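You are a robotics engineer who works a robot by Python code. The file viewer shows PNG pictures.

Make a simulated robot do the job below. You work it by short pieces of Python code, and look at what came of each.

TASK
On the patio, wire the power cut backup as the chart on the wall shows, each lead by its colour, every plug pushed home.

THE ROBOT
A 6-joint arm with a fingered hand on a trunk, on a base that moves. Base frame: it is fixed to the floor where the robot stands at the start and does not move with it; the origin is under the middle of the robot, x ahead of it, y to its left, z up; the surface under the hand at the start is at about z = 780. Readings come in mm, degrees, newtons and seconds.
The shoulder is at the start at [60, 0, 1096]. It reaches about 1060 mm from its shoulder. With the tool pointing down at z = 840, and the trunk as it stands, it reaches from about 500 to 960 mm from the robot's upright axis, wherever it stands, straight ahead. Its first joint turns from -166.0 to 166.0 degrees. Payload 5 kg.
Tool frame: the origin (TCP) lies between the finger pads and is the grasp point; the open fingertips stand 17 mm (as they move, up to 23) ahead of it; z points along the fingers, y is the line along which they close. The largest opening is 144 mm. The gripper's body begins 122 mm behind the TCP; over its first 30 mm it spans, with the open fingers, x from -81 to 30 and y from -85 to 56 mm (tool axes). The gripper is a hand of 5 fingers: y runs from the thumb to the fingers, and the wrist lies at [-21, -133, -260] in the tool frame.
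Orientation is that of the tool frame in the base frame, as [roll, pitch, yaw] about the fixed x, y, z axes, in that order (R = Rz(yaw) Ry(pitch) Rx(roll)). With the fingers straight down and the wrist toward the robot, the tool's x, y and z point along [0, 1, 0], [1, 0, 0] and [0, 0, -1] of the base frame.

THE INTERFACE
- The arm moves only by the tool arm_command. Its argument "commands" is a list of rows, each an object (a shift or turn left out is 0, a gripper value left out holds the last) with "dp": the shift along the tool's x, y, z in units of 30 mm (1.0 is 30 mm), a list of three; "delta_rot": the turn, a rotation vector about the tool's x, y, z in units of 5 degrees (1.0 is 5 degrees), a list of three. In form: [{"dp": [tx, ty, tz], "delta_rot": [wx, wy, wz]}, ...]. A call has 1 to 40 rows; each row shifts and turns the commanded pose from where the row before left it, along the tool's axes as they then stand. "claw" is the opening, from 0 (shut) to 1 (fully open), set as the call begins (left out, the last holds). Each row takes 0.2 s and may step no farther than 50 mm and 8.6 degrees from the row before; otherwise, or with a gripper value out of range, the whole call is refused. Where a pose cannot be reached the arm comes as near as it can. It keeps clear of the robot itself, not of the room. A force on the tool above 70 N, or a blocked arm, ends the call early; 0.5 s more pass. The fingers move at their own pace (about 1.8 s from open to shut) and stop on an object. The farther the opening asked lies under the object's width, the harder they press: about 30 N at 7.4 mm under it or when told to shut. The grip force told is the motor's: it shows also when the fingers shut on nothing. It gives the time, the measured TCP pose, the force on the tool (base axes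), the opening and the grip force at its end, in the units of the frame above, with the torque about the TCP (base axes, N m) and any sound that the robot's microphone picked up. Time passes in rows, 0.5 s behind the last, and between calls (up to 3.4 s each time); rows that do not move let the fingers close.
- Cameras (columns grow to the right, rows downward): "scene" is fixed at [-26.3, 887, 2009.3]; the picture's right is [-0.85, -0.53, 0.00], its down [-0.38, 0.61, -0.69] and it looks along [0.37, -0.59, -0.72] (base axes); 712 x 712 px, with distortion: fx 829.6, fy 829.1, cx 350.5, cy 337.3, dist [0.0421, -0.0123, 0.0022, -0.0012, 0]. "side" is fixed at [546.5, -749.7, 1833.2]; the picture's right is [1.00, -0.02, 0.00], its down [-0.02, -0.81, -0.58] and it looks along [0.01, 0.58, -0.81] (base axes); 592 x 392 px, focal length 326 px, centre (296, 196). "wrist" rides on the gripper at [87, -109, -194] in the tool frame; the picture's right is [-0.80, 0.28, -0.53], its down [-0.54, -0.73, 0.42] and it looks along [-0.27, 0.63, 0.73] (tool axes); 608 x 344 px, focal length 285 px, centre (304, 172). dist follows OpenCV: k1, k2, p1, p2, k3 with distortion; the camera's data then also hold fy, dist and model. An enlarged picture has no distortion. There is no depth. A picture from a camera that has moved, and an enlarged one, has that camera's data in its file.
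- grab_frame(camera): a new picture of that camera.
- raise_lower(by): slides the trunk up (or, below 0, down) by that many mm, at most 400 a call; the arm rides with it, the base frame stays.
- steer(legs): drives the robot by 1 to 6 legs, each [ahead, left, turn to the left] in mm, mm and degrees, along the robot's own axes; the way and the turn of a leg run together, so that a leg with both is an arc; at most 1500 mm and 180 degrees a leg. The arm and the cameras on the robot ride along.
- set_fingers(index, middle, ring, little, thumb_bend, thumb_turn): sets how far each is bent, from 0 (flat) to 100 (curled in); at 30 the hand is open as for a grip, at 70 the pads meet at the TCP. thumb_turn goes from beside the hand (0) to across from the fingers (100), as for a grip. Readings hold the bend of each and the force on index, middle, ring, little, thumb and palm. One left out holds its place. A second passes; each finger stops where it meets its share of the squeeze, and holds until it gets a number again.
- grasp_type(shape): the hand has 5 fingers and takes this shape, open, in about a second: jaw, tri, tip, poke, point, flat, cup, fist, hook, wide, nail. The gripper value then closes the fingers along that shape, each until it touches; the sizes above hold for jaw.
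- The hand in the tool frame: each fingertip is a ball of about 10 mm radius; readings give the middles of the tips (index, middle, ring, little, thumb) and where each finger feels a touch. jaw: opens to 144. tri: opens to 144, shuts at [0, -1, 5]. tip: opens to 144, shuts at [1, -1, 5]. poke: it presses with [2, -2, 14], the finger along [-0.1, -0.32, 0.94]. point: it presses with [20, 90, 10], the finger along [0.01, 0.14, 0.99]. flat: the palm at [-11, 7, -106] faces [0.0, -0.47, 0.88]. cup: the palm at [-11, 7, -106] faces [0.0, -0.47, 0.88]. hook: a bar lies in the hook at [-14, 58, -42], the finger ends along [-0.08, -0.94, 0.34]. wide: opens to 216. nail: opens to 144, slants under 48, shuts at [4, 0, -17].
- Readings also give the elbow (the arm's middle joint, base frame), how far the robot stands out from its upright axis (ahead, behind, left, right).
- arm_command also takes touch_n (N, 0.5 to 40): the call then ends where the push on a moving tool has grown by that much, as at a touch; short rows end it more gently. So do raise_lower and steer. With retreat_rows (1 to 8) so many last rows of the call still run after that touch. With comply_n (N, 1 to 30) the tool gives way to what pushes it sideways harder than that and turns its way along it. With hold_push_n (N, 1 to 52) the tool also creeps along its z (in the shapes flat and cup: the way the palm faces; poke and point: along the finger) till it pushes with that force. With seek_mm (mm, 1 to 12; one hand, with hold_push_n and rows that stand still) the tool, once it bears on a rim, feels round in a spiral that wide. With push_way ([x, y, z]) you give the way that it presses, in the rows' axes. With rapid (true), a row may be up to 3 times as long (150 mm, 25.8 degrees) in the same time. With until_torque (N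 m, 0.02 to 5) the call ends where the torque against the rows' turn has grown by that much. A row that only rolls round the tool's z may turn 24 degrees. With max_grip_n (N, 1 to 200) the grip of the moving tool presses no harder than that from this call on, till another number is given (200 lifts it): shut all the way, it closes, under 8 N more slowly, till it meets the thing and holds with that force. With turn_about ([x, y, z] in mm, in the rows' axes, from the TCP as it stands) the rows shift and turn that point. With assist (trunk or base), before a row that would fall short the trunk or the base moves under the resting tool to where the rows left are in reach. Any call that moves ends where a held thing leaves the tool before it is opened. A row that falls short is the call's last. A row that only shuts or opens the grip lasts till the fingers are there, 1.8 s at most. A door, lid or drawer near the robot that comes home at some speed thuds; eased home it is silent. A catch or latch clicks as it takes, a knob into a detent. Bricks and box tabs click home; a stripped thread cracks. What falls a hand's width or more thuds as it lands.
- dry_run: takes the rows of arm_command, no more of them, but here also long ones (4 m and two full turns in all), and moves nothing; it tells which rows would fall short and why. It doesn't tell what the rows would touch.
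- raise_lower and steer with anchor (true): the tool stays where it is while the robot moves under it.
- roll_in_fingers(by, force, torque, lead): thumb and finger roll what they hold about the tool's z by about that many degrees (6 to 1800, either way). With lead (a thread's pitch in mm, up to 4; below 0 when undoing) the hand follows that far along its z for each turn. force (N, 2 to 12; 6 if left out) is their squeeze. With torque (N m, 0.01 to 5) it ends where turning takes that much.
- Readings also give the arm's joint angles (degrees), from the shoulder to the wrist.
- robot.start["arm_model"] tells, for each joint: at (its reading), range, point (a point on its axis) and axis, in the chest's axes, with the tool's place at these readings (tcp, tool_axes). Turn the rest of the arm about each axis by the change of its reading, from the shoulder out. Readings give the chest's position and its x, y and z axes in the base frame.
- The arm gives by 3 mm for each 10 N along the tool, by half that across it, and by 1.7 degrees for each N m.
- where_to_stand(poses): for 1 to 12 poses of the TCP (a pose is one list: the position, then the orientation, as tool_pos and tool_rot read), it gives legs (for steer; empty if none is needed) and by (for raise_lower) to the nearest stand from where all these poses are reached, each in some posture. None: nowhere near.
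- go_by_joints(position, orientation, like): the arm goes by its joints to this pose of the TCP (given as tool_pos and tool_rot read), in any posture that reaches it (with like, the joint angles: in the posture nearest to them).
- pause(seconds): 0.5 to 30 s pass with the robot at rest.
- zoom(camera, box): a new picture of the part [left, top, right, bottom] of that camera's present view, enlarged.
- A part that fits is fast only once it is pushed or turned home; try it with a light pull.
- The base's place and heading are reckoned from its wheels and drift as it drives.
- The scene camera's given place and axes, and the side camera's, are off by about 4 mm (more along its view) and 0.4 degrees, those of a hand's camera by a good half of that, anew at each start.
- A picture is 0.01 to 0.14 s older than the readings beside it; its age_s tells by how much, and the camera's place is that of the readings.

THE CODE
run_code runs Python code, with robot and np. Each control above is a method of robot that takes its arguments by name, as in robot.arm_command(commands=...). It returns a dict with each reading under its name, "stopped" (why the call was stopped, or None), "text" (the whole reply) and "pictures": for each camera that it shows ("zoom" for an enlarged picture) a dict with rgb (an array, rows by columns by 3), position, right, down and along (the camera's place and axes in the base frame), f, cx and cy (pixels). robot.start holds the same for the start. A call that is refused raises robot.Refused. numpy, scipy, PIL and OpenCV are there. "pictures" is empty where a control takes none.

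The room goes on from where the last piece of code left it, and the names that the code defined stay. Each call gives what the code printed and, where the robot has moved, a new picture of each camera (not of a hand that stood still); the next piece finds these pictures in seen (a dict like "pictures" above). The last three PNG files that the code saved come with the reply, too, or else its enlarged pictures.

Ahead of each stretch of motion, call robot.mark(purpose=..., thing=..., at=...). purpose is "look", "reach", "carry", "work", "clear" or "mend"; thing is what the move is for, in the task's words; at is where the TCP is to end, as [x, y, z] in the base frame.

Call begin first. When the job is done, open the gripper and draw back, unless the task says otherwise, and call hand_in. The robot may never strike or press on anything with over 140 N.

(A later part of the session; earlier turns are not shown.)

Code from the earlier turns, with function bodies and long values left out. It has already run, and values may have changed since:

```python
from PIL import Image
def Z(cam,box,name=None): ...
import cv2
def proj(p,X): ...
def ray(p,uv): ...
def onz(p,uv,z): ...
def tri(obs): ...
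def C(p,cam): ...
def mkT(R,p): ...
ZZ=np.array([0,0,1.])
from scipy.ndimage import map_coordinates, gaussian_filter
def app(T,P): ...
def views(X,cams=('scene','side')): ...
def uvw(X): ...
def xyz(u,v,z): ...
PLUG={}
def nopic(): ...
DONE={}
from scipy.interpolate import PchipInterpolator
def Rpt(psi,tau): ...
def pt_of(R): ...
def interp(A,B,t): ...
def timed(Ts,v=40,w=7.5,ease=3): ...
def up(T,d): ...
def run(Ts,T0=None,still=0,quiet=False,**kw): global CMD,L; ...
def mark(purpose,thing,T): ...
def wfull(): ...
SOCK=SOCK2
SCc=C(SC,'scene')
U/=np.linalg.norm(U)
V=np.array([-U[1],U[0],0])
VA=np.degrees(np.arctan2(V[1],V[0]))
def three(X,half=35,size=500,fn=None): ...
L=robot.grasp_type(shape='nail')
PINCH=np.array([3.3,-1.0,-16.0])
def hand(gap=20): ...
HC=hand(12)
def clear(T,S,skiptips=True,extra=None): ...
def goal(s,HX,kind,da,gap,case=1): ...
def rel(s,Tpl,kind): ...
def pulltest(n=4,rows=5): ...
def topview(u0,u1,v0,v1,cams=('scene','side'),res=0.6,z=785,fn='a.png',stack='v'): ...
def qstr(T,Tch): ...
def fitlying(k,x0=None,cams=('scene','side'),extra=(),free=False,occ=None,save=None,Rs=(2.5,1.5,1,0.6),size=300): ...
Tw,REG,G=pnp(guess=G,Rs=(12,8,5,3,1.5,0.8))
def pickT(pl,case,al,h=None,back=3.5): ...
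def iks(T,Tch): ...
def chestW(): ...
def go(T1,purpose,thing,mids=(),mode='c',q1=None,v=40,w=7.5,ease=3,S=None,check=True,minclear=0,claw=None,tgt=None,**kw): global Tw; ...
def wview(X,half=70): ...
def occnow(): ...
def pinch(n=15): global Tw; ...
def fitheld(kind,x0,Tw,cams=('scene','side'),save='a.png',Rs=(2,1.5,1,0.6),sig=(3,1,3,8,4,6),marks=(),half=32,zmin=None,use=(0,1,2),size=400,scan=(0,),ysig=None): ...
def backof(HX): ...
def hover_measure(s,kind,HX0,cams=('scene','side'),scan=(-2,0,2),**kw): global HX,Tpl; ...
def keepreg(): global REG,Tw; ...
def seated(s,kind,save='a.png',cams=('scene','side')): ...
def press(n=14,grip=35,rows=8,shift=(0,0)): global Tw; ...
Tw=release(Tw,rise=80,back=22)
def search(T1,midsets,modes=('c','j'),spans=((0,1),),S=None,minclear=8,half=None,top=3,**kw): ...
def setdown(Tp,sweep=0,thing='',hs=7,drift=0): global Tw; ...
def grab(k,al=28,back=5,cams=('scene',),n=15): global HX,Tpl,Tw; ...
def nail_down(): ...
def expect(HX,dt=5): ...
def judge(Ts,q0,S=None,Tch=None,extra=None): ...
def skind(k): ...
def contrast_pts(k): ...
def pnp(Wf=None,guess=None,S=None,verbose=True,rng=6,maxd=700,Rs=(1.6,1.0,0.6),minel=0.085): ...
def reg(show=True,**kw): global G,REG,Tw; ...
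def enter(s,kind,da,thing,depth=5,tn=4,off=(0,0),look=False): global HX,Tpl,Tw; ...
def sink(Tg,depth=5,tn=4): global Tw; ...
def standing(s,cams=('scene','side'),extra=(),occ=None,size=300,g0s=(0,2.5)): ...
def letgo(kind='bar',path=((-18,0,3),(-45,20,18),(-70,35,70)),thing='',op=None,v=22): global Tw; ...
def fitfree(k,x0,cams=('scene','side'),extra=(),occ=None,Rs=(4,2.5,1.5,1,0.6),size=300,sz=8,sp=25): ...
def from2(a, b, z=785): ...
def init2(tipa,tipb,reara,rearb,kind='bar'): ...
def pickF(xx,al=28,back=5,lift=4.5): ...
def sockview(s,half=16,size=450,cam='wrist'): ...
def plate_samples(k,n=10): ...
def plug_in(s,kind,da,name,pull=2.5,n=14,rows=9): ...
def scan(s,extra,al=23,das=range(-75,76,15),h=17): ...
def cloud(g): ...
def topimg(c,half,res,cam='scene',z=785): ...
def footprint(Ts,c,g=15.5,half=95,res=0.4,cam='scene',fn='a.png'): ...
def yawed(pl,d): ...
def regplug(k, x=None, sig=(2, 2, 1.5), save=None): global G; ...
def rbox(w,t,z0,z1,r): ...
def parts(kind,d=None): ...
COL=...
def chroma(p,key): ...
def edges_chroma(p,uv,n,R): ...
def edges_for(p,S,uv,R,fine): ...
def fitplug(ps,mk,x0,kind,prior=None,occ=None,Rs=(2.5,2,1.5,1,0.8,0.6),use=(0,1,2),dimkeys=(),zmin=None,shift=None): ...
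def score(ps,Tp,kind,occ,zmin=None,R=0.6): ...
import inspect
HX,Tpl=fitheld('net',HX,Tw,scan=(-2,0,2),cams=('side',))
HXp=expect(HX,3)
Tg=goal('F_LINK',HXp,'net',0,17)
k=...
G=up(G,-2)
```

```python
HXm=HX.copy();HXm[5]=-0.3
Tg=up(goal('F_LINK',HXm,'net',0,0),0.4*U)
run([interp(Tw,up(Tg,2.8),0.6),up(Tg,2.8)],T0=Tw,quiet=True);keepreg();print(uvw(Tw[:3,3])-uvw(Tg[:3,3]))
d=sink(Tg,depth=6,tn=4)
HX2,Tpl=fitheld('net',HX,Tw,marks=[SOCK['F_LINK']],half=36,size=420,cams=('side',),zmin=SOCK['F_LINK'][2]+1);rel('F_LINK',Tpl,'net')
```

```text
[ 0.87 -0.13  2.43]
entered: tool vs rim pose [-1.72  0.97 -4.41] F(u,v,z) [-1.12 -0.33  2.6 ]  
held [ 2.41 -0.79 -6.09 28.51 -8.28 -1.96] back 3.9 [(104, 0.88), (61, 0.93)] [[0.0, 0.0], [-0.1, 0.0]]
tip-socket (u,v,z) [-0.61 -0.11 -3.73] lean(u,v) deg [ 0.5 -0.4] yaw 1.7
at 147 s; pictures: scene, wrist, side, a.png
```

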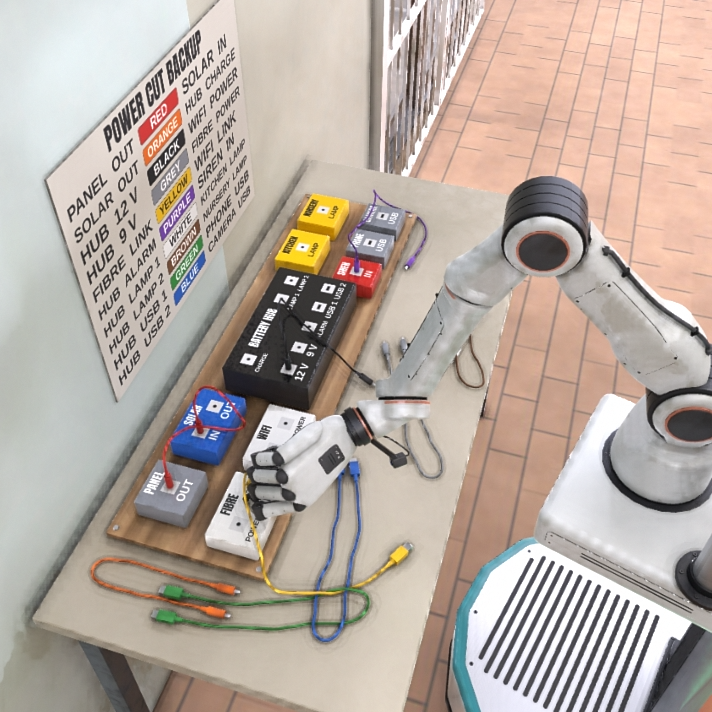

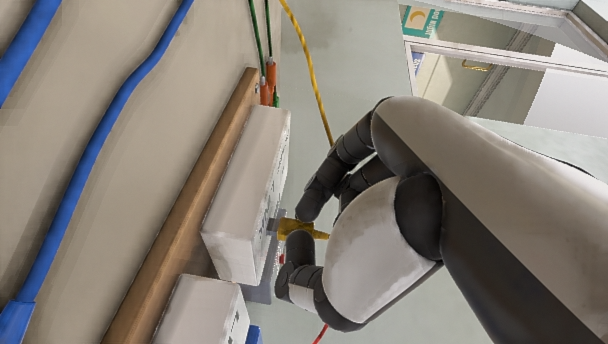

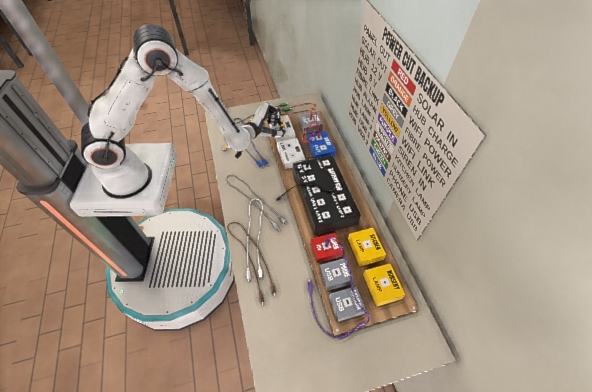

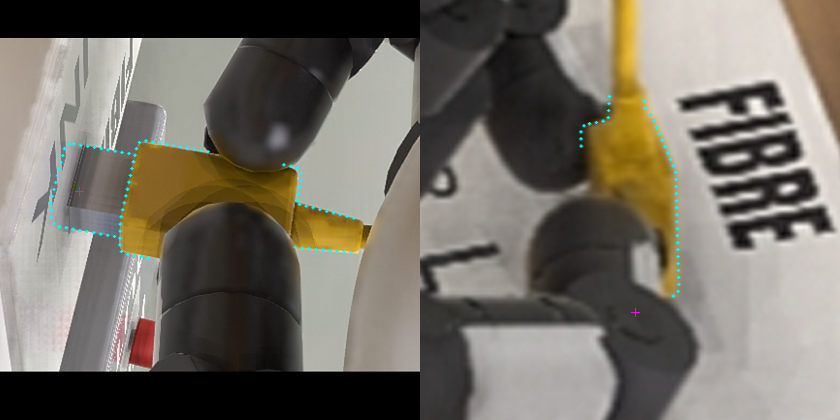

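```python
h=press(n=14,grip=30,rows=10,shift=(0.3,0))
print(L['fingertips'][0],L['fingertips'][4])
seated('F_LINK','net',cams=('side',))
```

```text
press: sank 10.7 F [-2.4, -0.7, 12.8] mean [-1.85, 0.33, 8.41] grip 30.3 [[-0.8, 8.5, -8.2], None, None, None, [-1.7, -7.1, -8.3]] heard: snap 
[4.3, 15.1, -14.9] [0.7, -15.4, -18.2]
seated: gap -1.2 [ 0.19  0.18 -1.21 -1.19 -0.13] [(58, 0.88), (60, 0.95)] [[-0.5, -0.8], [0.1, -0.1]]
at 149 s; pictures: scene, wrist, side, a.png
```

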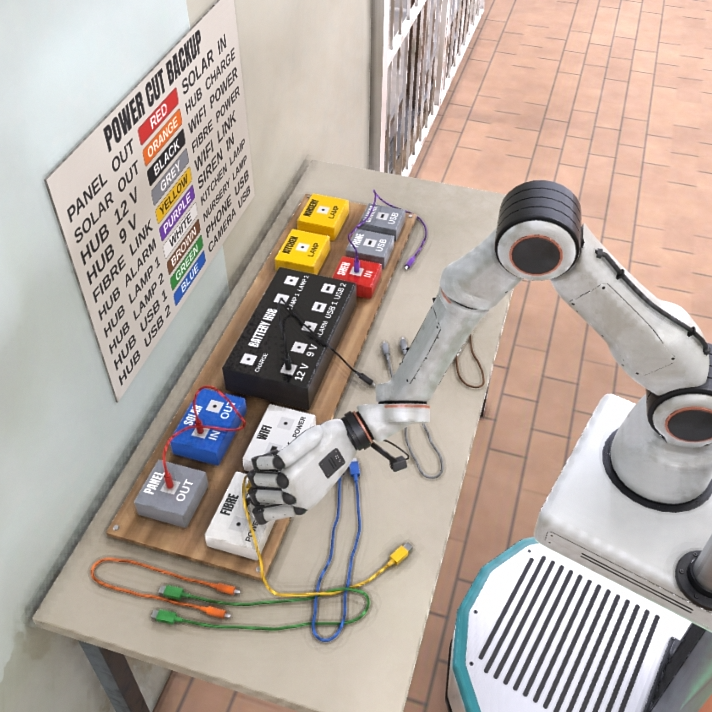

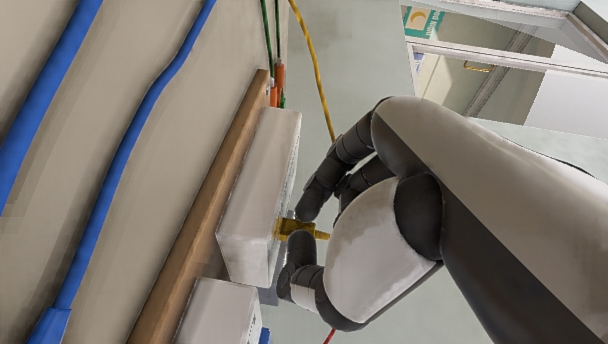

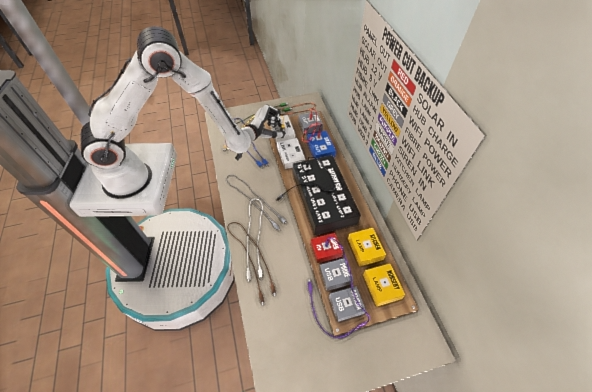

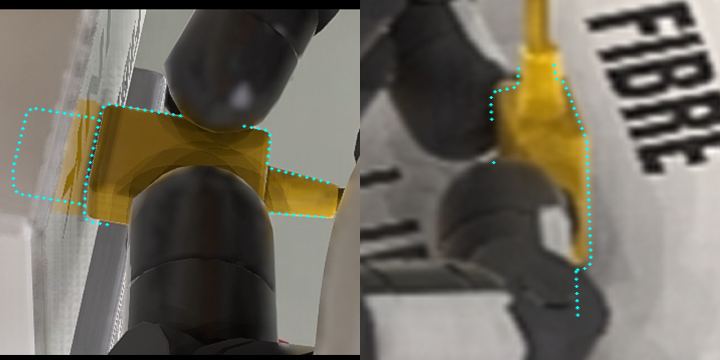

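```python
mark('work','light pull on the yellow plug',Tw);pulltest(2.5,4);keepreg()
DONE['F_LINK']='ye1'
print(PLUG['ye2'])
xx,im=fitlying('ye2',Rs=(5,3,2,1,0.6),save='b.png')
topview(-400,-20,250,620,res=0.6,stack='h')
```

```text
pull: F [-1.8, -3.0, -4.8] mean [-1.46, -1.0, -1.55] rose 4.3  
[ 267.41  260.09  784.17 -100.08]
ye2 [ 264.5   262.9   784.66 -104.12   -0.38    0.01] uv [-187.93  322.12  784.66] ang -29 [(175, 0.91), (143, 0.57)]
at 150 s; pictures: scene, wrist, side, b.png, a.png
```

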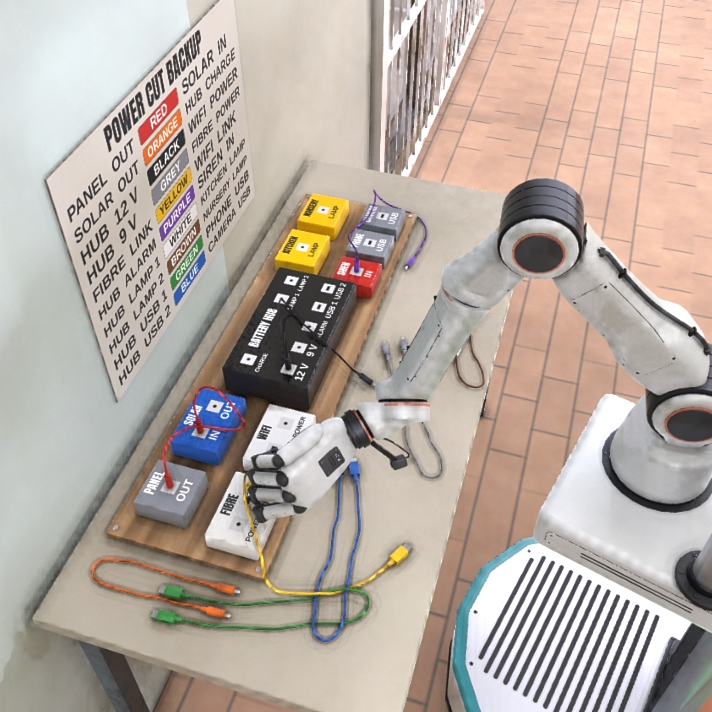

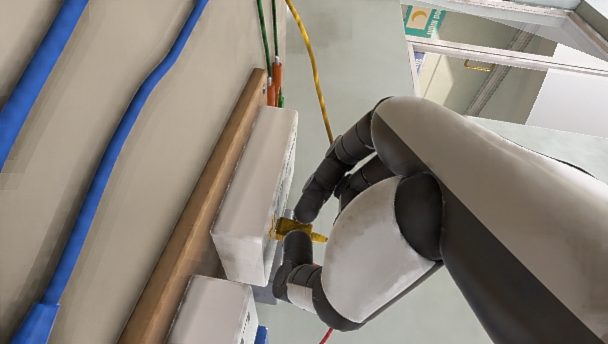

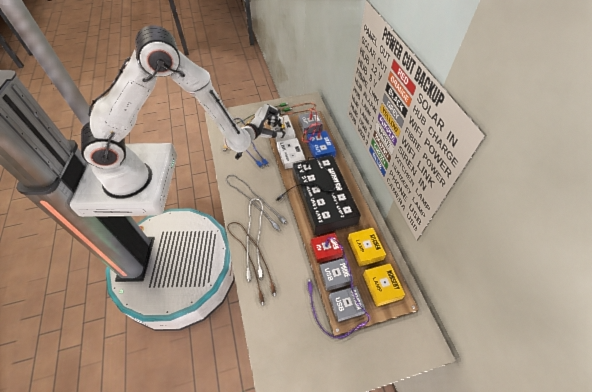

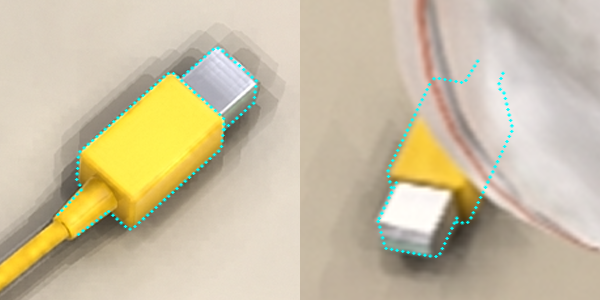

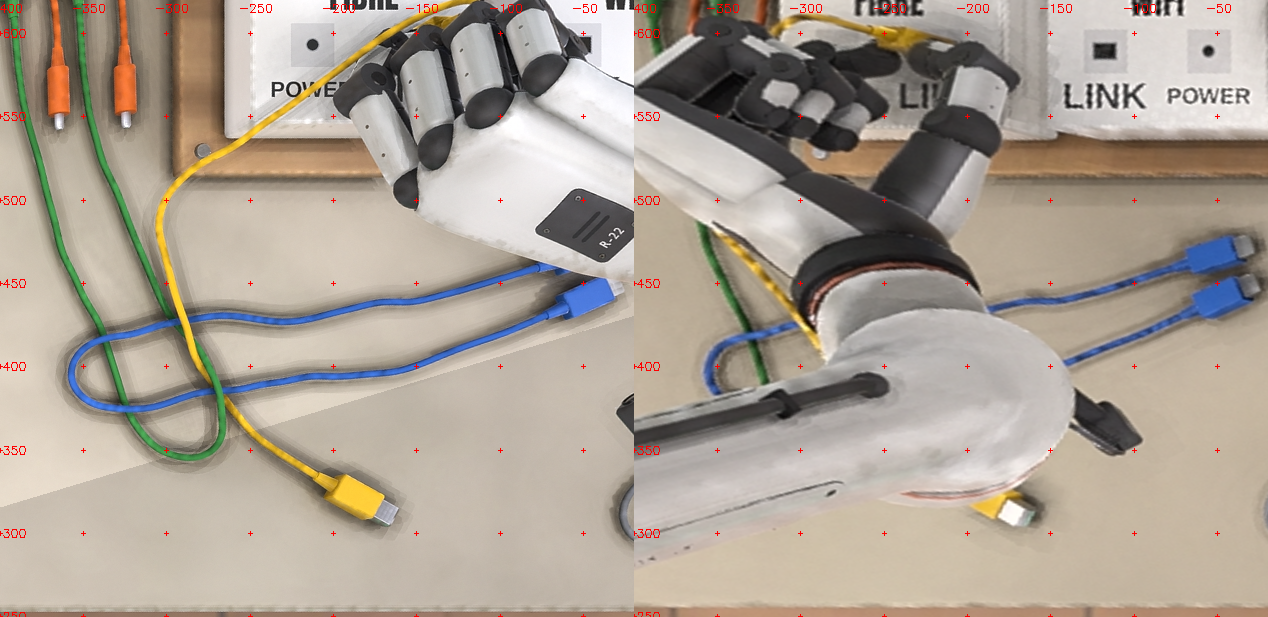

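```python
ps=views(xyz(-300,395,783),('scene',))
print(proj(SCc,np.array([xyz(-300,395,783)])))
z1=robot.zoom(camera='scene',box=[285,555,385,655])
Image.fromarray(z1['pictures']['zoom']['rgb']).resize((900,900),Image.LANCZOS).save('a.png')
```

```text
[[334.71 605.62]]
at 150 s; pictures: a.png
```

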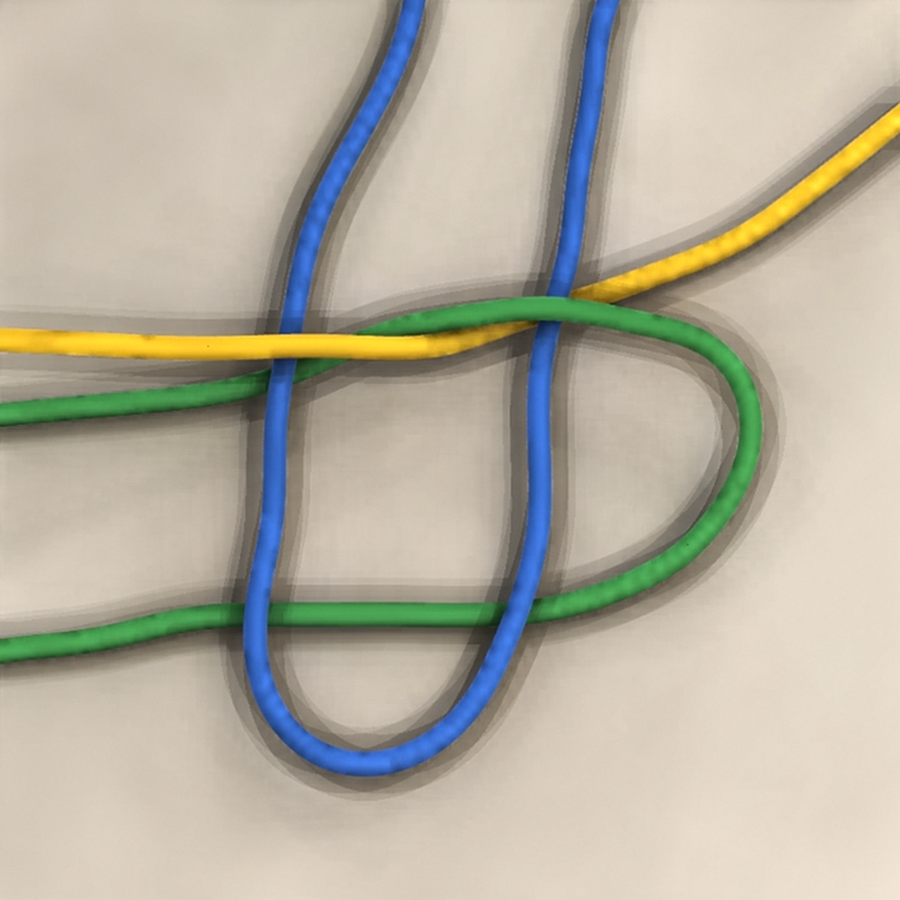

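```python
pa=C(Z('scene',[225,455,425,655]),'scene');pb=C(Z('side',[215,85,305,175]),'side');pw=wfull()
def big(p,n=700): return np.array(Image.fromarray(p['rgb']).resize((n,int(n*p['rgb'].shape[0]/p['rgb'].shape[1])),Image.LANCZOS))
print(pa['rgb'].shape,pb['rgb'].shape,pw['rgb'].shape)
Image.fromarray(np.hstack([big(pa),big(pb)])).save('a.png')
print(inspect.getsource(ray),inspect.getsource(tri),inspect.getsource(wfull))
```

```text
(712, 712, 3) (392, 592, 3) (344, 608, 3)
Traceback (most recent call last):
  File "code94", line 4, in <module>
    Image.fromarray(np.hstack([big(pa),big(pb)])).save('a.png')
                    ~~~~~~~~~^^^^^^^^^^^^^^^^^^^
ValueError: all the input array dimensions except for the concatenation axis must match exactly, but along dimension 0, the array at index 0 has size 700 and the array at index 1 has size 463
at 150 s; pictures: 793_zoom.png, 794_zoom.png
```

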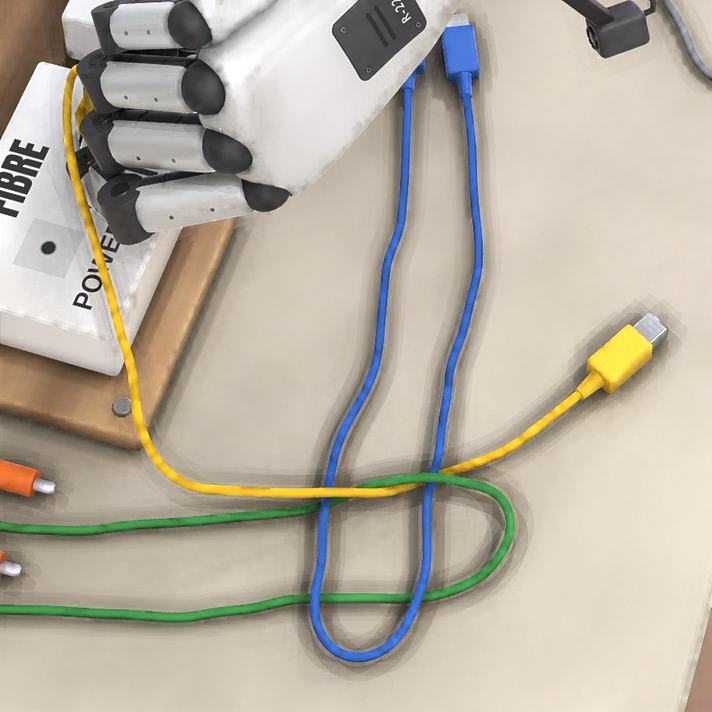

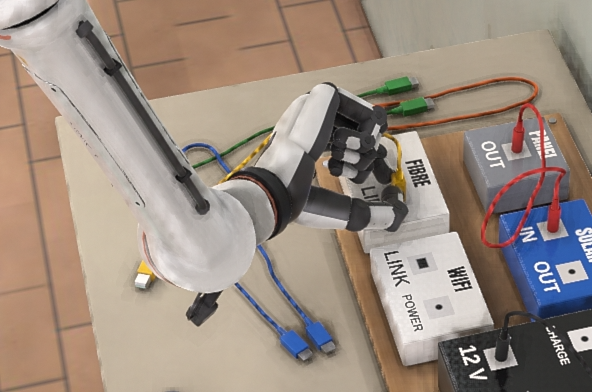

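```python
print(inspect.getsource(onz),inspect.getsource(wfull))
def colmask(p,key):
    im=p['rgb'].astype(float);c=np.array(COL[key],float);c=c/np.linalg.norm(c);n=im/(np.linalg.norm(im,axis=2,keepdims=True)+1e-6)
    ang=np.degrees(np.arccos(np.clip(n@c,-1,1)));return gaussian_filter(np.clip((16-ang)/10,0,1),1.0)
def trace3(pa,poly,others,key,zr=(781,1000),step=6,smooth=0.004):
    poly=np.array(poly,float);s=np.r_[0,np.cumsum(np.linalg.norm(np.diff(poly,axis=0),axis=1))];ss=np.arange(0,s[-1],step)
    px=np.c_[PchipInterpolator(s,poly[:,0])(ss),PchipInterpolator(s,poly[:,1])(ss)];zs=np.arange(zr[0],zr[1],1.0)
    P=np.array([[onz(pa,q,z) for z in(zs[0],zs[-1])] for q in px]);t=((zs-zs[0])/(zs[-1]-zs[0]))[None,:,None];P=P[:,:1]*(1-t)+P[:,1:]*t
    sc=np.zeros(P.shape[:2])
    for o in others:
        uv=proj(o,P);sc+=map_coordinates(colmask(o,key),[uv[...,1],uv[...,0]],order=1)*((P-o['position'])@np.asarray(o['along'])>0)
    D=smooth*(zs[:,None]-zs[None])**2;acc=sc[0].copy();bk=[]
    for i in range(1,len(px)):
        M=acc[None]-D;b=M.argmax(1);acc=M.max(1)+sc[i];bk.append(b)
    j=[acc.argmax()]
    for b in bk[::-1]: j.append(b[j[-1]])
    j=j[::-1];return P[np.arange(len(px)),j],sc[np.arange(len(px)),j]
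poly=[(70,85),(70,130),(85,205),(110,290),(132,365),(141,425),(160,467),(195,487),(260,492),(330,492),(385,492),(430,480),(490,459),(540,425),(582,393)]
Pc,sc=trace3(pa,poly,[pb,REG(seen['wrist'])],'ye')
s=np.r_[0,np.cumsum(np.linalg.norm(np.diff(gaussian_filter(Pc,(1.5,0),mode='nearest'),axis=0),axis=1))]
for i in range(0,len(Pc),4): print(i,uvw(Pc[i]).round(0),round(sc[i],1),round(s[i]))
nopic()
```

```text
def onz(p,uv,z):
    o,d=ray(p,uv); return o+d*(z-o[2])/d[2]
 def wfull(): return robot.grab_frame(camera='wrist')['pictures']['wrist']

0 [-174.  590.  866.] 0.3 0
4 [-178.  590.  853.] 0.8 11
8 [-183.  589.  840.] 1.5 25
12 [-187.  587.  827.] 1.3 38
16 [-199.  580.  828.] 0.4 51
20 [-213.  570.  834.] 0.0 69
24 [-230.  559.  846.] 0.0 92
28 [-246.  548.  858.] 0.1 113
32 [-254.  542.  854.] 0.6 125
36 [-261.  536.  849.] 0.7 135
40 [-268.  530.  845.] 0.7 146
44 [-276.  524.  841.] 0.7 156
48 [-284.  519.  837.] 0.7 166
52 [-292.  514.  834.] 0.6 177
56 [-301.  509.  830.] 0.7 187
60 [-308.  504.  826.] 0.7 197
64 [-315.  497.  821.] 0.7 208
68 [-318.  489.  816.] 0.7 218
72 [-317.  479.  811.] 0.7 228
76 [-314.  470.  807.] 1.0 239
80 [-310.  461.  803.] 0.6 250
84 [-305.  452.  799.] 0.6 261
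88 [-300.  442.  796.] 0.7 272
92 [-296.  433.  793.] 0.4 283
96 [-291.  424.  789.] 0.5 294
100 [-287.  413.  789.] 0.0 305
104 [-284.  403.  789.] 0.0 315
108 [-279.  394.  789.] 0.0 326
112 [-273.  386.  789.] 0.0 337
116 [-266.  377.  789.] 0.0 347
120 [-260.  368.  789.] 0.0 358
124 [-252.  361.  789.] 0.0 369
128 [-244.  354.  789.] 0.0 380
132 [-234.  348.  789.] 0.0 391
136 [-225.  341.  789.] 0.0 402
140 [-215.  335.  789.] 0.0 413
at 150 s; pictures: n.png
```

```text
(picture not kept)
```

```python
Ps=gaussian_filter(Pc,(1.5,0),mode='nearest');i=88;Pp=Ps[i];dd=Ps[i+4]-Ps[i-4];hd=np.degrees(np.arctan2(dd[1],dd[0]));print(uvw(Pp),hd,hd-VA+90)
def atP(R,p): return mkT(R,np.array(p,float)-R@PINCH)
Tc=atP(Rpt(hd-90+360,-5),Pp+2*ZZ);Th=up(Tc,22)
print(pt_of(Tc[:3,:3]),qstr(Tc,chestW()),clear(Tc,hand(21)))
# hand against the yellow arch
Q=app(Tc,hand(21)[:,:3]);dist=np.linalg.norm(Q[:,None]-Ps[None,32:80],axis=2)-hand(21)[:,3:4]-2;print('arch gap',dist.min(),dist.min(0).round(0)[::4])
for p,ps_ in(((-265,455,1005),125),((-105,345,980),160),((-200,400,850),160)):
    T=atP(Rpt(ps_,-5),xyz(*p));print(p,qstr(T,chestW()))
k=search(Th,[[xyz(-178,548,858),xyz(-200,500,880),xyz(-265,452,865)]],spans=((0.1,1),(0.2,1)),S=hand(21),minclear=-3,lift=(0,0,0),pre=(0,0,12),half=-1)
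```

```text
[-300.17  442.27  795.96] -138.70196634150264 -63.267720079354234
(np.float64(131.29803365849736), np.float64(-5.0)) [-34, 44, 94, 31, 64, -149] / [-34, 44, 94, -114, -64, 65] self76 arm168 (19.6, 'TABLE', (1, -54, -33))
arch gap 8.421290652203897 [56. 51. 47. 43. 34. 25. 18. 12. 11.  8. 10. 12.]
(-265, 455, 1005) [-30, 24, 92, 18, 81, -137] / [-30, 24, 92, -116, -81, 90] self40 arm282
(-105, 345, 980) [-20, 16, 108, -6, 103, 177]x / [-20, 16, 108, -122, -103, 61] self73 arm330
(-200, 400, 850) [-29, 37, 97, 6, 87, -175]x / [-29, 37, 97, -123, -87, 56] self80 arm219
441 mids 0 j  {'ok': True, 'q': [-34, 41, 94, -115, -66, 68], 'marg': 21, 'jump': 2, 'clear': (-1.0, 'plug F_LINK', (3, 18, -15)), 'arm': 134, 'selfc': 72, 'rot': 75, 'jt': 275, 'mid': (25.6, 'WIFI')}
479 mids 0 c (0.1, 1) {'ok': True, 'q': [-34, 41, 94, -115, -66, 68], 'marg': 18, 'jump': 3, 'clear': (-1.0, 'plug F_LINK', (3, 18, -15)), 'arm': 134, 'selfc': 72, 'rot': 64, 'jt': 327, 'mid': (28.3, 'plug F_LINK')}
500 mids 0 c (0.2, 1) {'ok': True, 'q': [-34, 41, 94, -115, -66, 68], 'marg': 15, 'jump': 4, 'clear': (-1.0, 'plug F_LINK', (3, 18, -15)), 'arm': 134, 'selfc': 72, 'rot': 64, 'jt': 340, 'mid': (28.9, 'plug F_LINK')}
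-171,569,845 ψ104 τ-61 e7 | -177,548,857 ψ106 τ-56 e11 | -188,522,872 ψ110 τ-49 e16 | -205,492,879 ψ114 τ-37 e18 | -234,468,874 ψ120 τ-26 e16 | -267,451,863 ψ126 τ-14 e9 | -294,443,843 ψ130 τ-7 e2 | -300,442,819 ψ131 τ-5 e0
at 150 s; pictures: none, as the robot has not moved
```

```python
letgo('net',path=((-12,0,3),(-26,2,12)),thing='yellow plug in FIBRE LINK',v=14)
k=search(Th,[[xyz(-200,500,882),xyz(-265,452,865)]],spans=((0,1),),S=hand(21),minclear=0,lift=(0,0,0),pre=(0,0,12),half=-1)
go(Th,'reach','yellow lead, to draw it out from under the blue and green leads',S=hand(21),v=30,w=6,ease=3,tgt=Tc,**k)
G=up(G,1.5);reg()
three(Pp,50)
```

```text
t152.7 pinch[478.  311.3 860.8] psi/tau[104.5 -61.1] F[-0.2, -0.3, 0.1] Tq[0.01, 0.0, 0.04] gap22.1 grip0.1 ff[0.0, 0.0, 0.1, 0.0, 0.0] tips[[2.6, 21.9, -15.1], [2.3, -22.4, -17.0]] q[-20  35 130 -22 -70 -35] err[-5.1  8.4  3.5] [0.1 0.2 0.3]  {"joints allow a turn about the tool's z of": [260.0, -60.0]}
448 mids 0 j  {'ok': True, 'q': [-34, 41, 94, -115, -66, 68], 'marg': 16, 'jump': 2, 'clear': (21.1, 'plug F_LINK', (3, 18, -15)), 'arm': 146, 'selfc': 72, 'rot': 76, 'jt': 280, 'mid': (43.6, 'FIBRE')}
476 mids 0 c (0, 1) {'ok': True, 'q': [-34, 41, 94, -115, -66, 68], 'marg': 16, 'jump': 3, 'clear': (21.1, 'plug F_LINK', (3, 18, -15)), 'arm': 146, 'selfc': 72, 'rot': 64, 'jt': 324, 'mid': (48.8, 'relief F_LINK')}
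-174,544,858 ψ104 τ-61 e7 | -184,522,874 ψ107 τ-56 e12 | -198,501,881 ψ111 τ-49 e16 | -222,478,878 ψ116 τ-37 e18 | -249,459,871 ψ121 τ-25 e16 | -275,448,859 ψ127 τ-13 e9 | -297,442,839 ψ130 τ-7 e2 | -300,442,819 ψ131 τ-5 e0
16 {'ok': True, 'q': [-34, 41, 94, -115, -66, 68], 'marg': 16, 'jump': 2, 'clear': (21.1, 'plug F_LINK', (3, 18, -15)), 'arm': 146, 'selfc': 72, 'rot': 76, 'jt': 280, 'mid': (44.6, 'FIBRE')}
t156.2 pinch[347.7 405.4 823. ] psi/tau[131.6  -4.6] F[0.6, -0.6, 0.5] Tq[0.0, -0.01, -0.01] gap22.1 grip0.0 ff[0.0, 0.1, 0.0, 0.0, 0.0] tips[[2.6, 21.9, -15.1], [2.3, -22.4, -17.0]] q[ -34   42   94 -116  -65   68] err[-4.9  3.5  3. ] [-0.6  0.   0.3]  {"joints allow a turn about the tool's z of": [70.0, -130.0]}
pnp: no plates in view
at 156 s; pictures: scene, wrist, side, a.png
```

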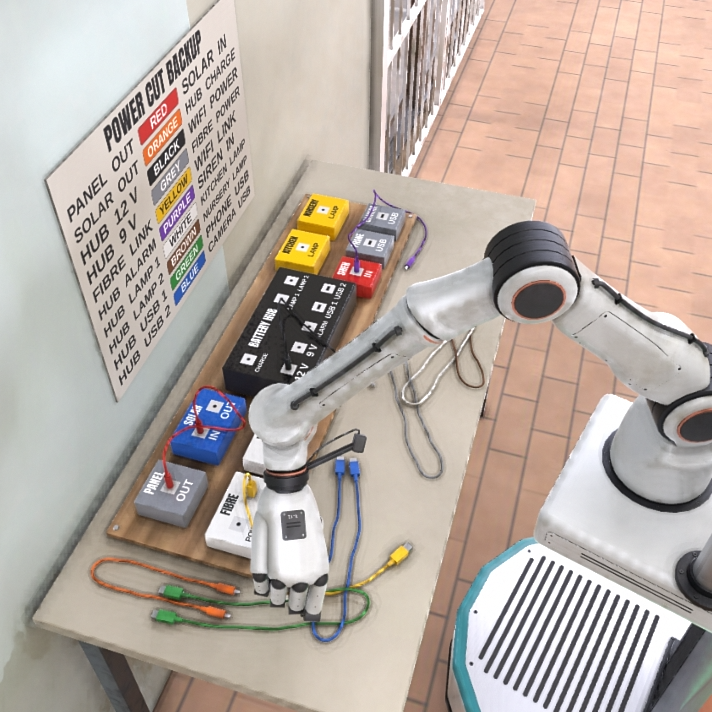

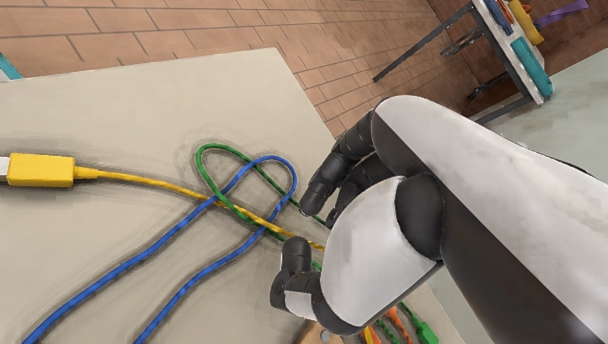

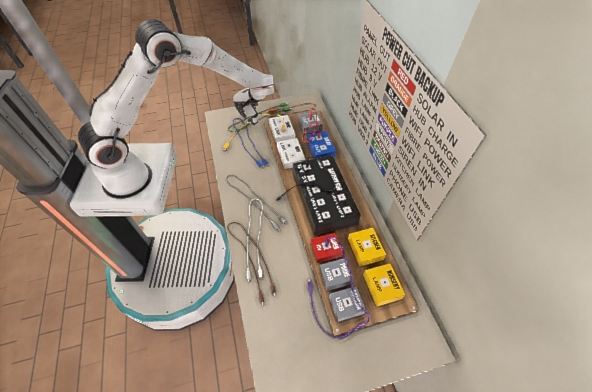

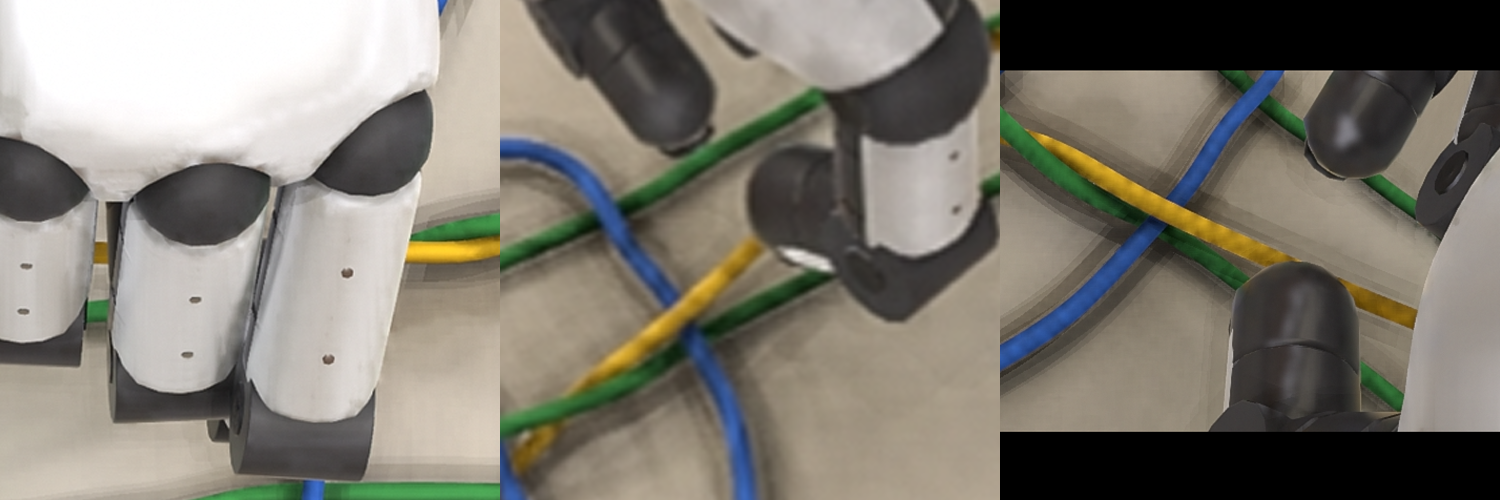

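```python
keepreg();print(uvw(app(Tw,PINCH)),uvw(app(Th,PINCH)),G[:3,3],L['robot x, y, heading'],L['chest position'])
xx,im=fitlying('ye2',x0=[264.5,262.9,784.66,-104.1],Rs=(3,2,1,0.6));PLUG['ye2']=xx[:4]
regplug('ye2',sig=(3,3,3));print(uvw(app(Tw,PINCH)))
pw=wview(Pp,110);pb=views(Pp,('side',))[0]
Pc2,sc=trace3(pa,poly,[pb,pw],'ye')
for i in range(76,112,4): print(i,uvw(Pc2[i]).round(1),round(sc[i],1))
def drawpts(p,P,col=(255,0,255),r=2):
    im=p['rgb'].copy()
    for q in proj(p,P): cv2.circle(im,(int(round(q[0])),int(round(q[1]))),r,col,-1)
    return im
Ps=gaussian_filter(Pc2,(1.5,0),mode='nearest')
a_=drawpts(pw,Ps[70:112:2]);b_=drawpts(pb,Ps[70:112:2])
Image.fromarray(np.hstack([cv2.resize(a_,(800,453)),cv2.resize(b_,(684,453))])).save('a.png')
```

```text
[-299.43  442.25  818.71] [-300.17  442.27  819.96] [ 7.43 -3.55 -4.97] [-97.6, -19.9, 0.4] [-98.4, -18.1, 1096.2]
ye2 [ 264.55  262.79  784.47 -104.66    0.07    0.01] uv [-187.81  322.13  784.47] ang -29 [(175, 0.93), (142, 0.96)]
regplug [-0.04 -2.18  4.69] [(307, 0.66)]
[-297.33  441.66  823.4 ]
76 [-314.6  469.9  809. ] 1.0
80 [-310.4  460.5  805. ] 0.9
84 [-306.1  451.   802. ] 0.0
88 [-300.2  442.3  796. ] 1.8
92 [-295.6  432.8  793. ] 1.8
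96 [-291.1  423.4  790. ] 1.8
100 [-286.4  413.8  787. ] 1.9
104 [-282.8  403.9  786. ] 1.1
108 [-275.5  395.5  781. ] 1.7
at 156 s; pictures: a.png
```

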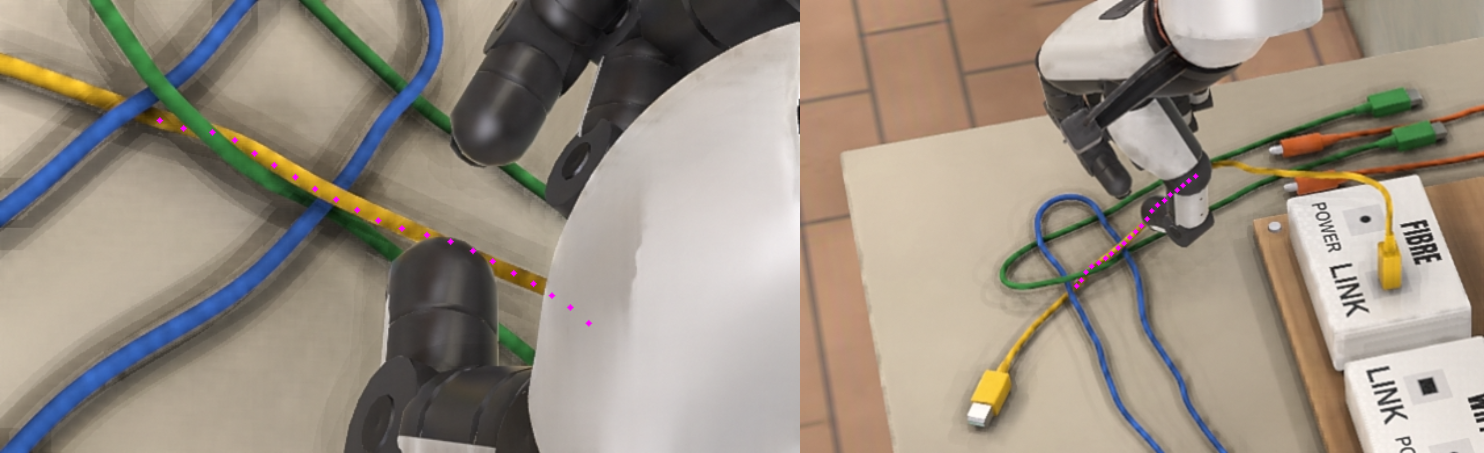

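```python
Tc=atP(Tw[:3,:3],Ps[88]+1.5*ZZ)
Tt=timed([interp(Tw,Tc,t) for t in np.linspace(0,1,6)],v=8,ease=2)
mark('reach','yellow lead, to draw it out from under the blue and green leads',Tc)
run(Tt,T0=Tw,claw=17/144);keepreg();print(uvw(app(Tw,PINCH)),L.get('touch'))
three(Ps[88],36)
```

```text
t157.7 pinch[346.4 408.2 797.2] psi/tau[131.4  -4.6] F[0.4, 0.2, 0.6] Tq[-0.01, -0.02, 0.01] gap16.9 grip0.1 ff[0.0, 0.1, 0.0, 0.0, 0.0] tips[[4.4, 18.4, -15.5], [3.1, -20.1, -18.0]] q[ -35   45   93 -115  -63   65] err[-6.1  6.3 -0.6] [0.1 0.1 0.1]  {"joints allow a turn about the tool's z of": [70.0, -120.0]}
[-299.25  442.19  798.11] None
at 158 s; pictures: scene, wrist, side, a.png
```

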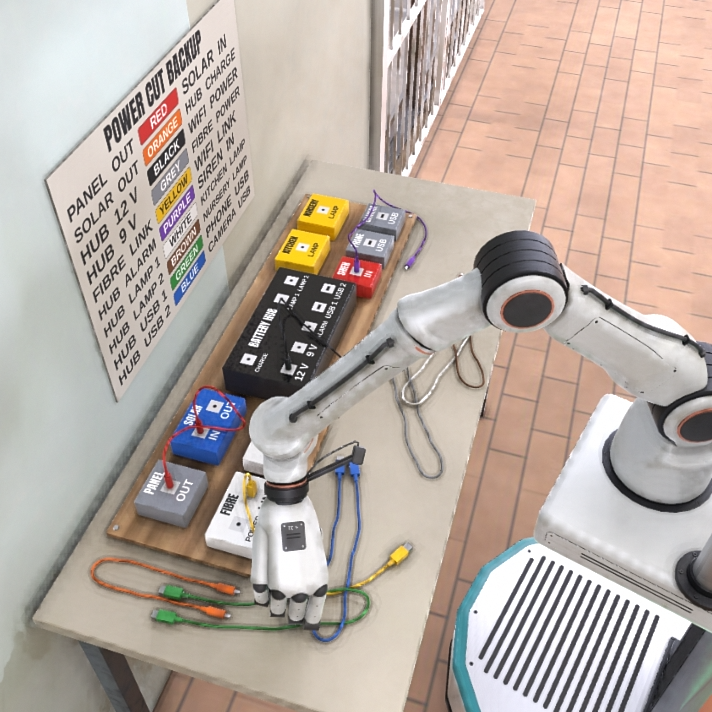

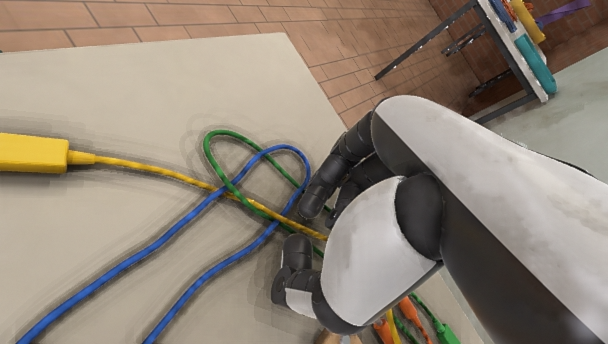

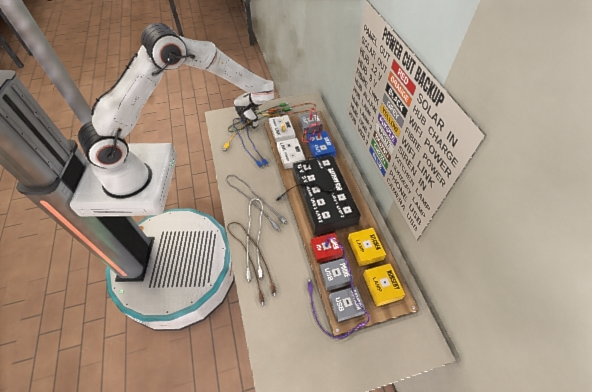

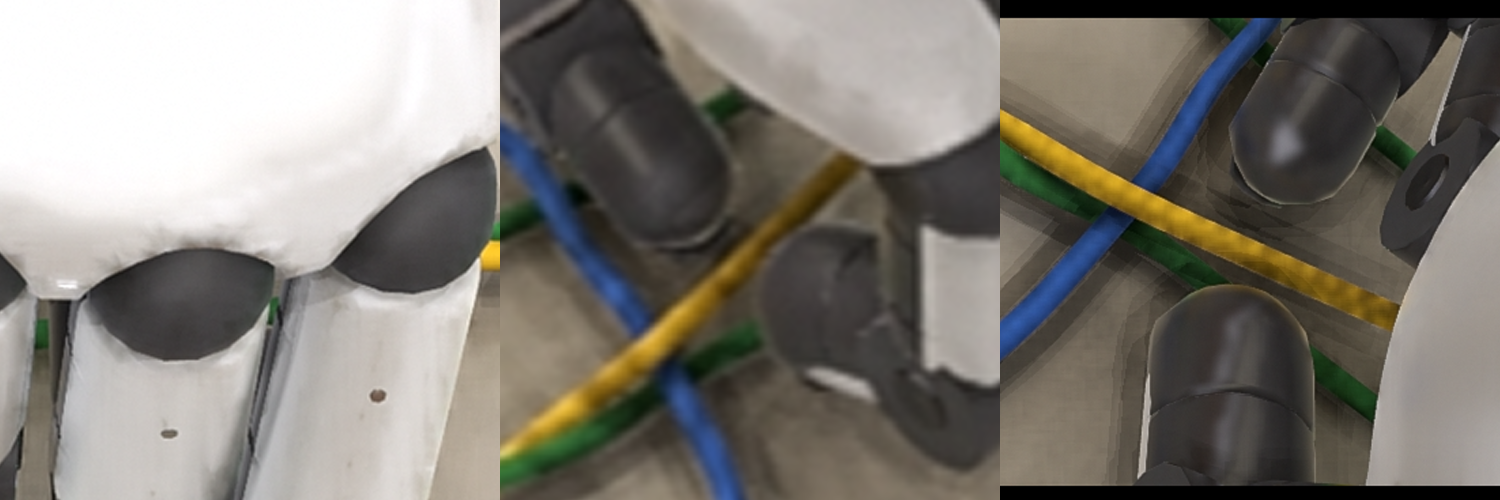

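```python
run([Tw]*4,T0=Tw,claw=0,max_grip_n=12);keepreg();print(L['fingertips'][0],L['fingertips'][4],L.get('touch'))
three(Ps[88],36)
print([j['range'] for j in robot.start['arm_model']['joints']] if 'joints' in robot.start['arm_model'] else robot.start['arm_model'])
```

```text
t159.6 pinch[346.5 408.3 797.4] psi/tau[131.5  -4.7] F[0.0, 0.8, -1.2] Tq[-0.01, 0.02, -0.03] gap0.1 grip12.1 ff[0.1, 0.0, 0.1, 0.1, 0.1] tips[[6.8, 5.3, -15.7], [4.4, -9.6, -18.5]] q[ -35   45   93 -115  -63   65] err[-6.3  7.4 -0.7] [-0.   0.1  0.4]  {'mean force': [0.22, -0.13, 0.02], "joints allow a turn about the tool's z of": [70.0, -120.0]}
[6.8, 5.3, -15.7] [4.4, -9.6, -18.5] None
{'at': [56.89, 13.85, 0.0, 88.22, 15.47, 71.45, -89.58], 'range': [[-164.0, 164.0], [-84.0, 118.0], [0.0, 0.0], [2.0, 147.0], [-164.0, 164.0], [-164.0, 164.0], [-172.0, 172.0]], 'point': [[59.8, 0.4, -173.1], [59.7, 0.4, -1.5], [73.6, -20.8, 101.6], [126.6, -102.2, 332.7], [201.2, -216.6, 343.6], [350.3, -445.2, 285.3], [392.4, -445.2, 229.4]], 'axis': [[0.0003, -0.0004, -1.0], [0.8376, 0.5462, 0.0], [0.0, 0.0, 0.0], [0.8376, 0.5462, 0.0], [0.5342, -0.8192, -0.2086], [0.9926, 0.0058, 0.1215], [0.6017, -0.0008, -0.7987]], 'slides': [False, False, False, False, False, False, False], 'tcp': [483.6, -424.1, 25.1], 'tool_axes': [[0.0007, 1.0, -0.0005], [1.0, -0.0007, -0.0002], [-0.0002, -0.0005, -1.0]]}
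at 160 s; pictures: scene, wrist, side, a.png
```

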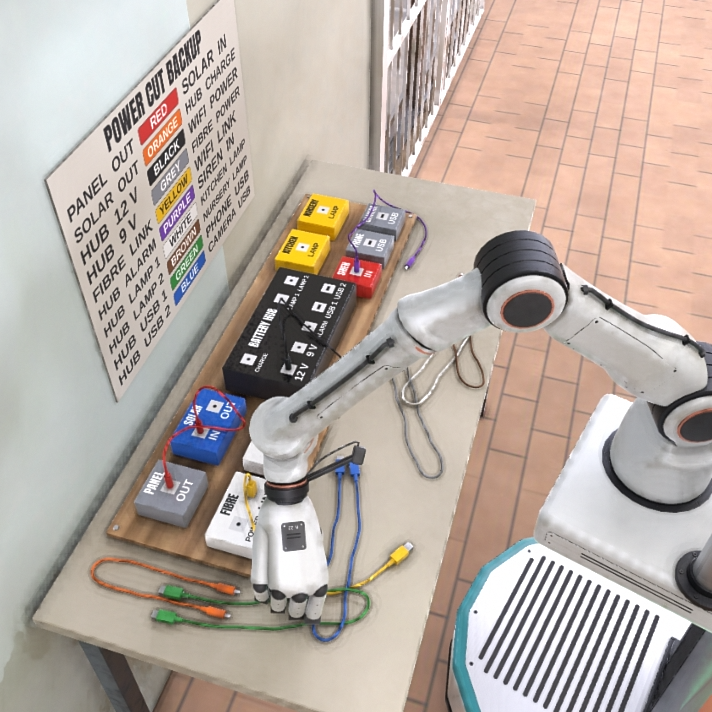

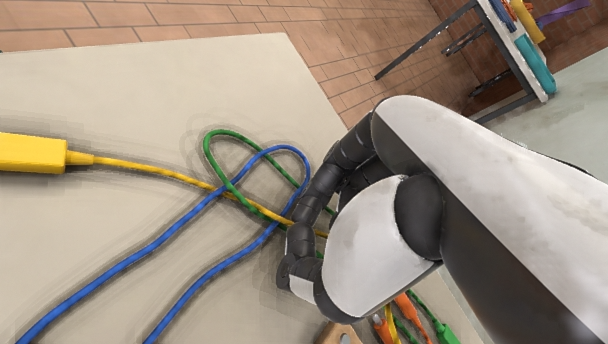

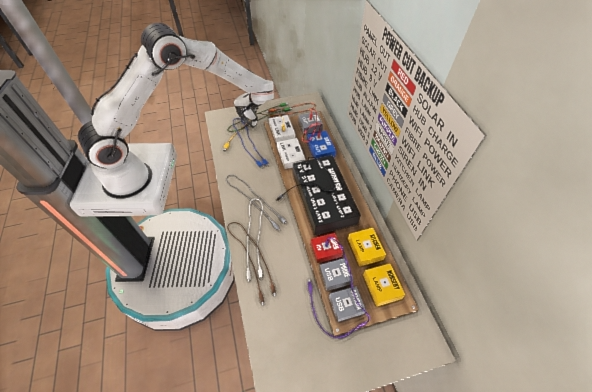

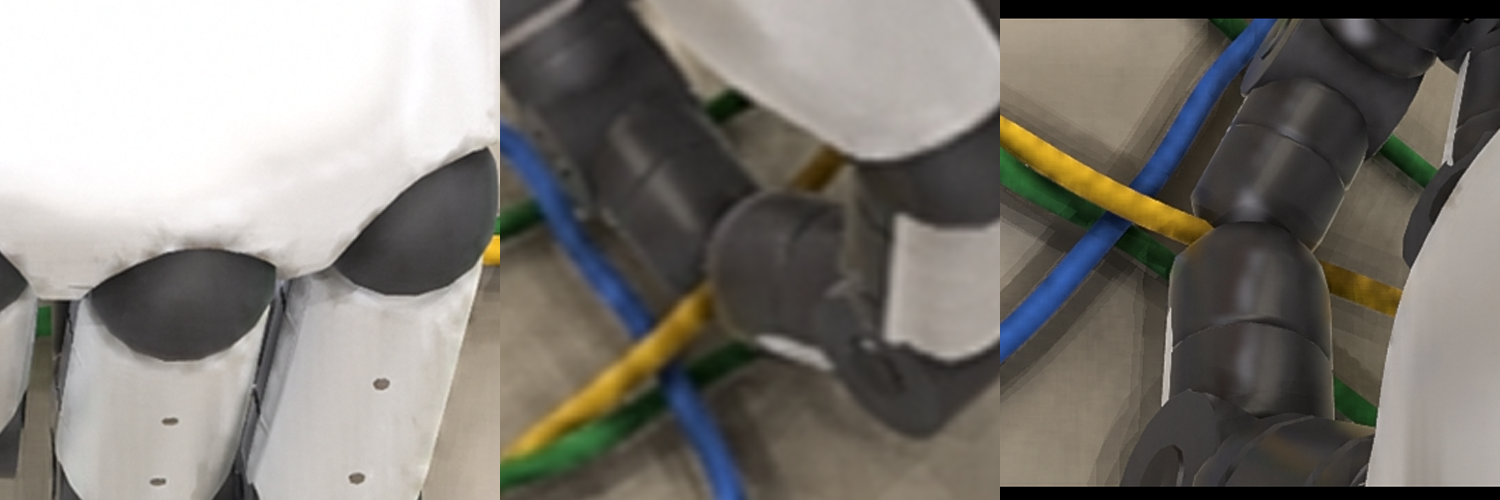

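```python
mark('work','draw the yellow lead out from under the blue and green leads',atP(Tw[:3,:3],xyz(-265,455,1005)))
T1=up(Tw,45*ZZ+3*V)
run(timed([interp(Tw,T1,t) for t in np.linspace(0,1,6)],v=14,ease=2),T0=Tw);keepreg()
three(app(Tw,PINCH)-10*ZZ,60)
```

```text
t161.0 pinch[349.4 409.7 843.5] psi/tau[131.5  -4.7] F[0.3, 0.7, 0.0] Tq[0.01, 0.01, 0.03] gap0.1 grip12.1 ff[0.1, 0.0, 0.0, 0.0, 0.0] tips[[6.8, 5.3, -15.7], [4.4, -9.6, -18.5]] q[ -35   40   93 -116  -67   70] err[-6.5  8.1  0.2] [-0.1  0.1  0.4]  {"joints allow a turn about the tool's z of": [70.0, -130.0]}
at 161 s; pictures: scene, wrist, side, a.png
```

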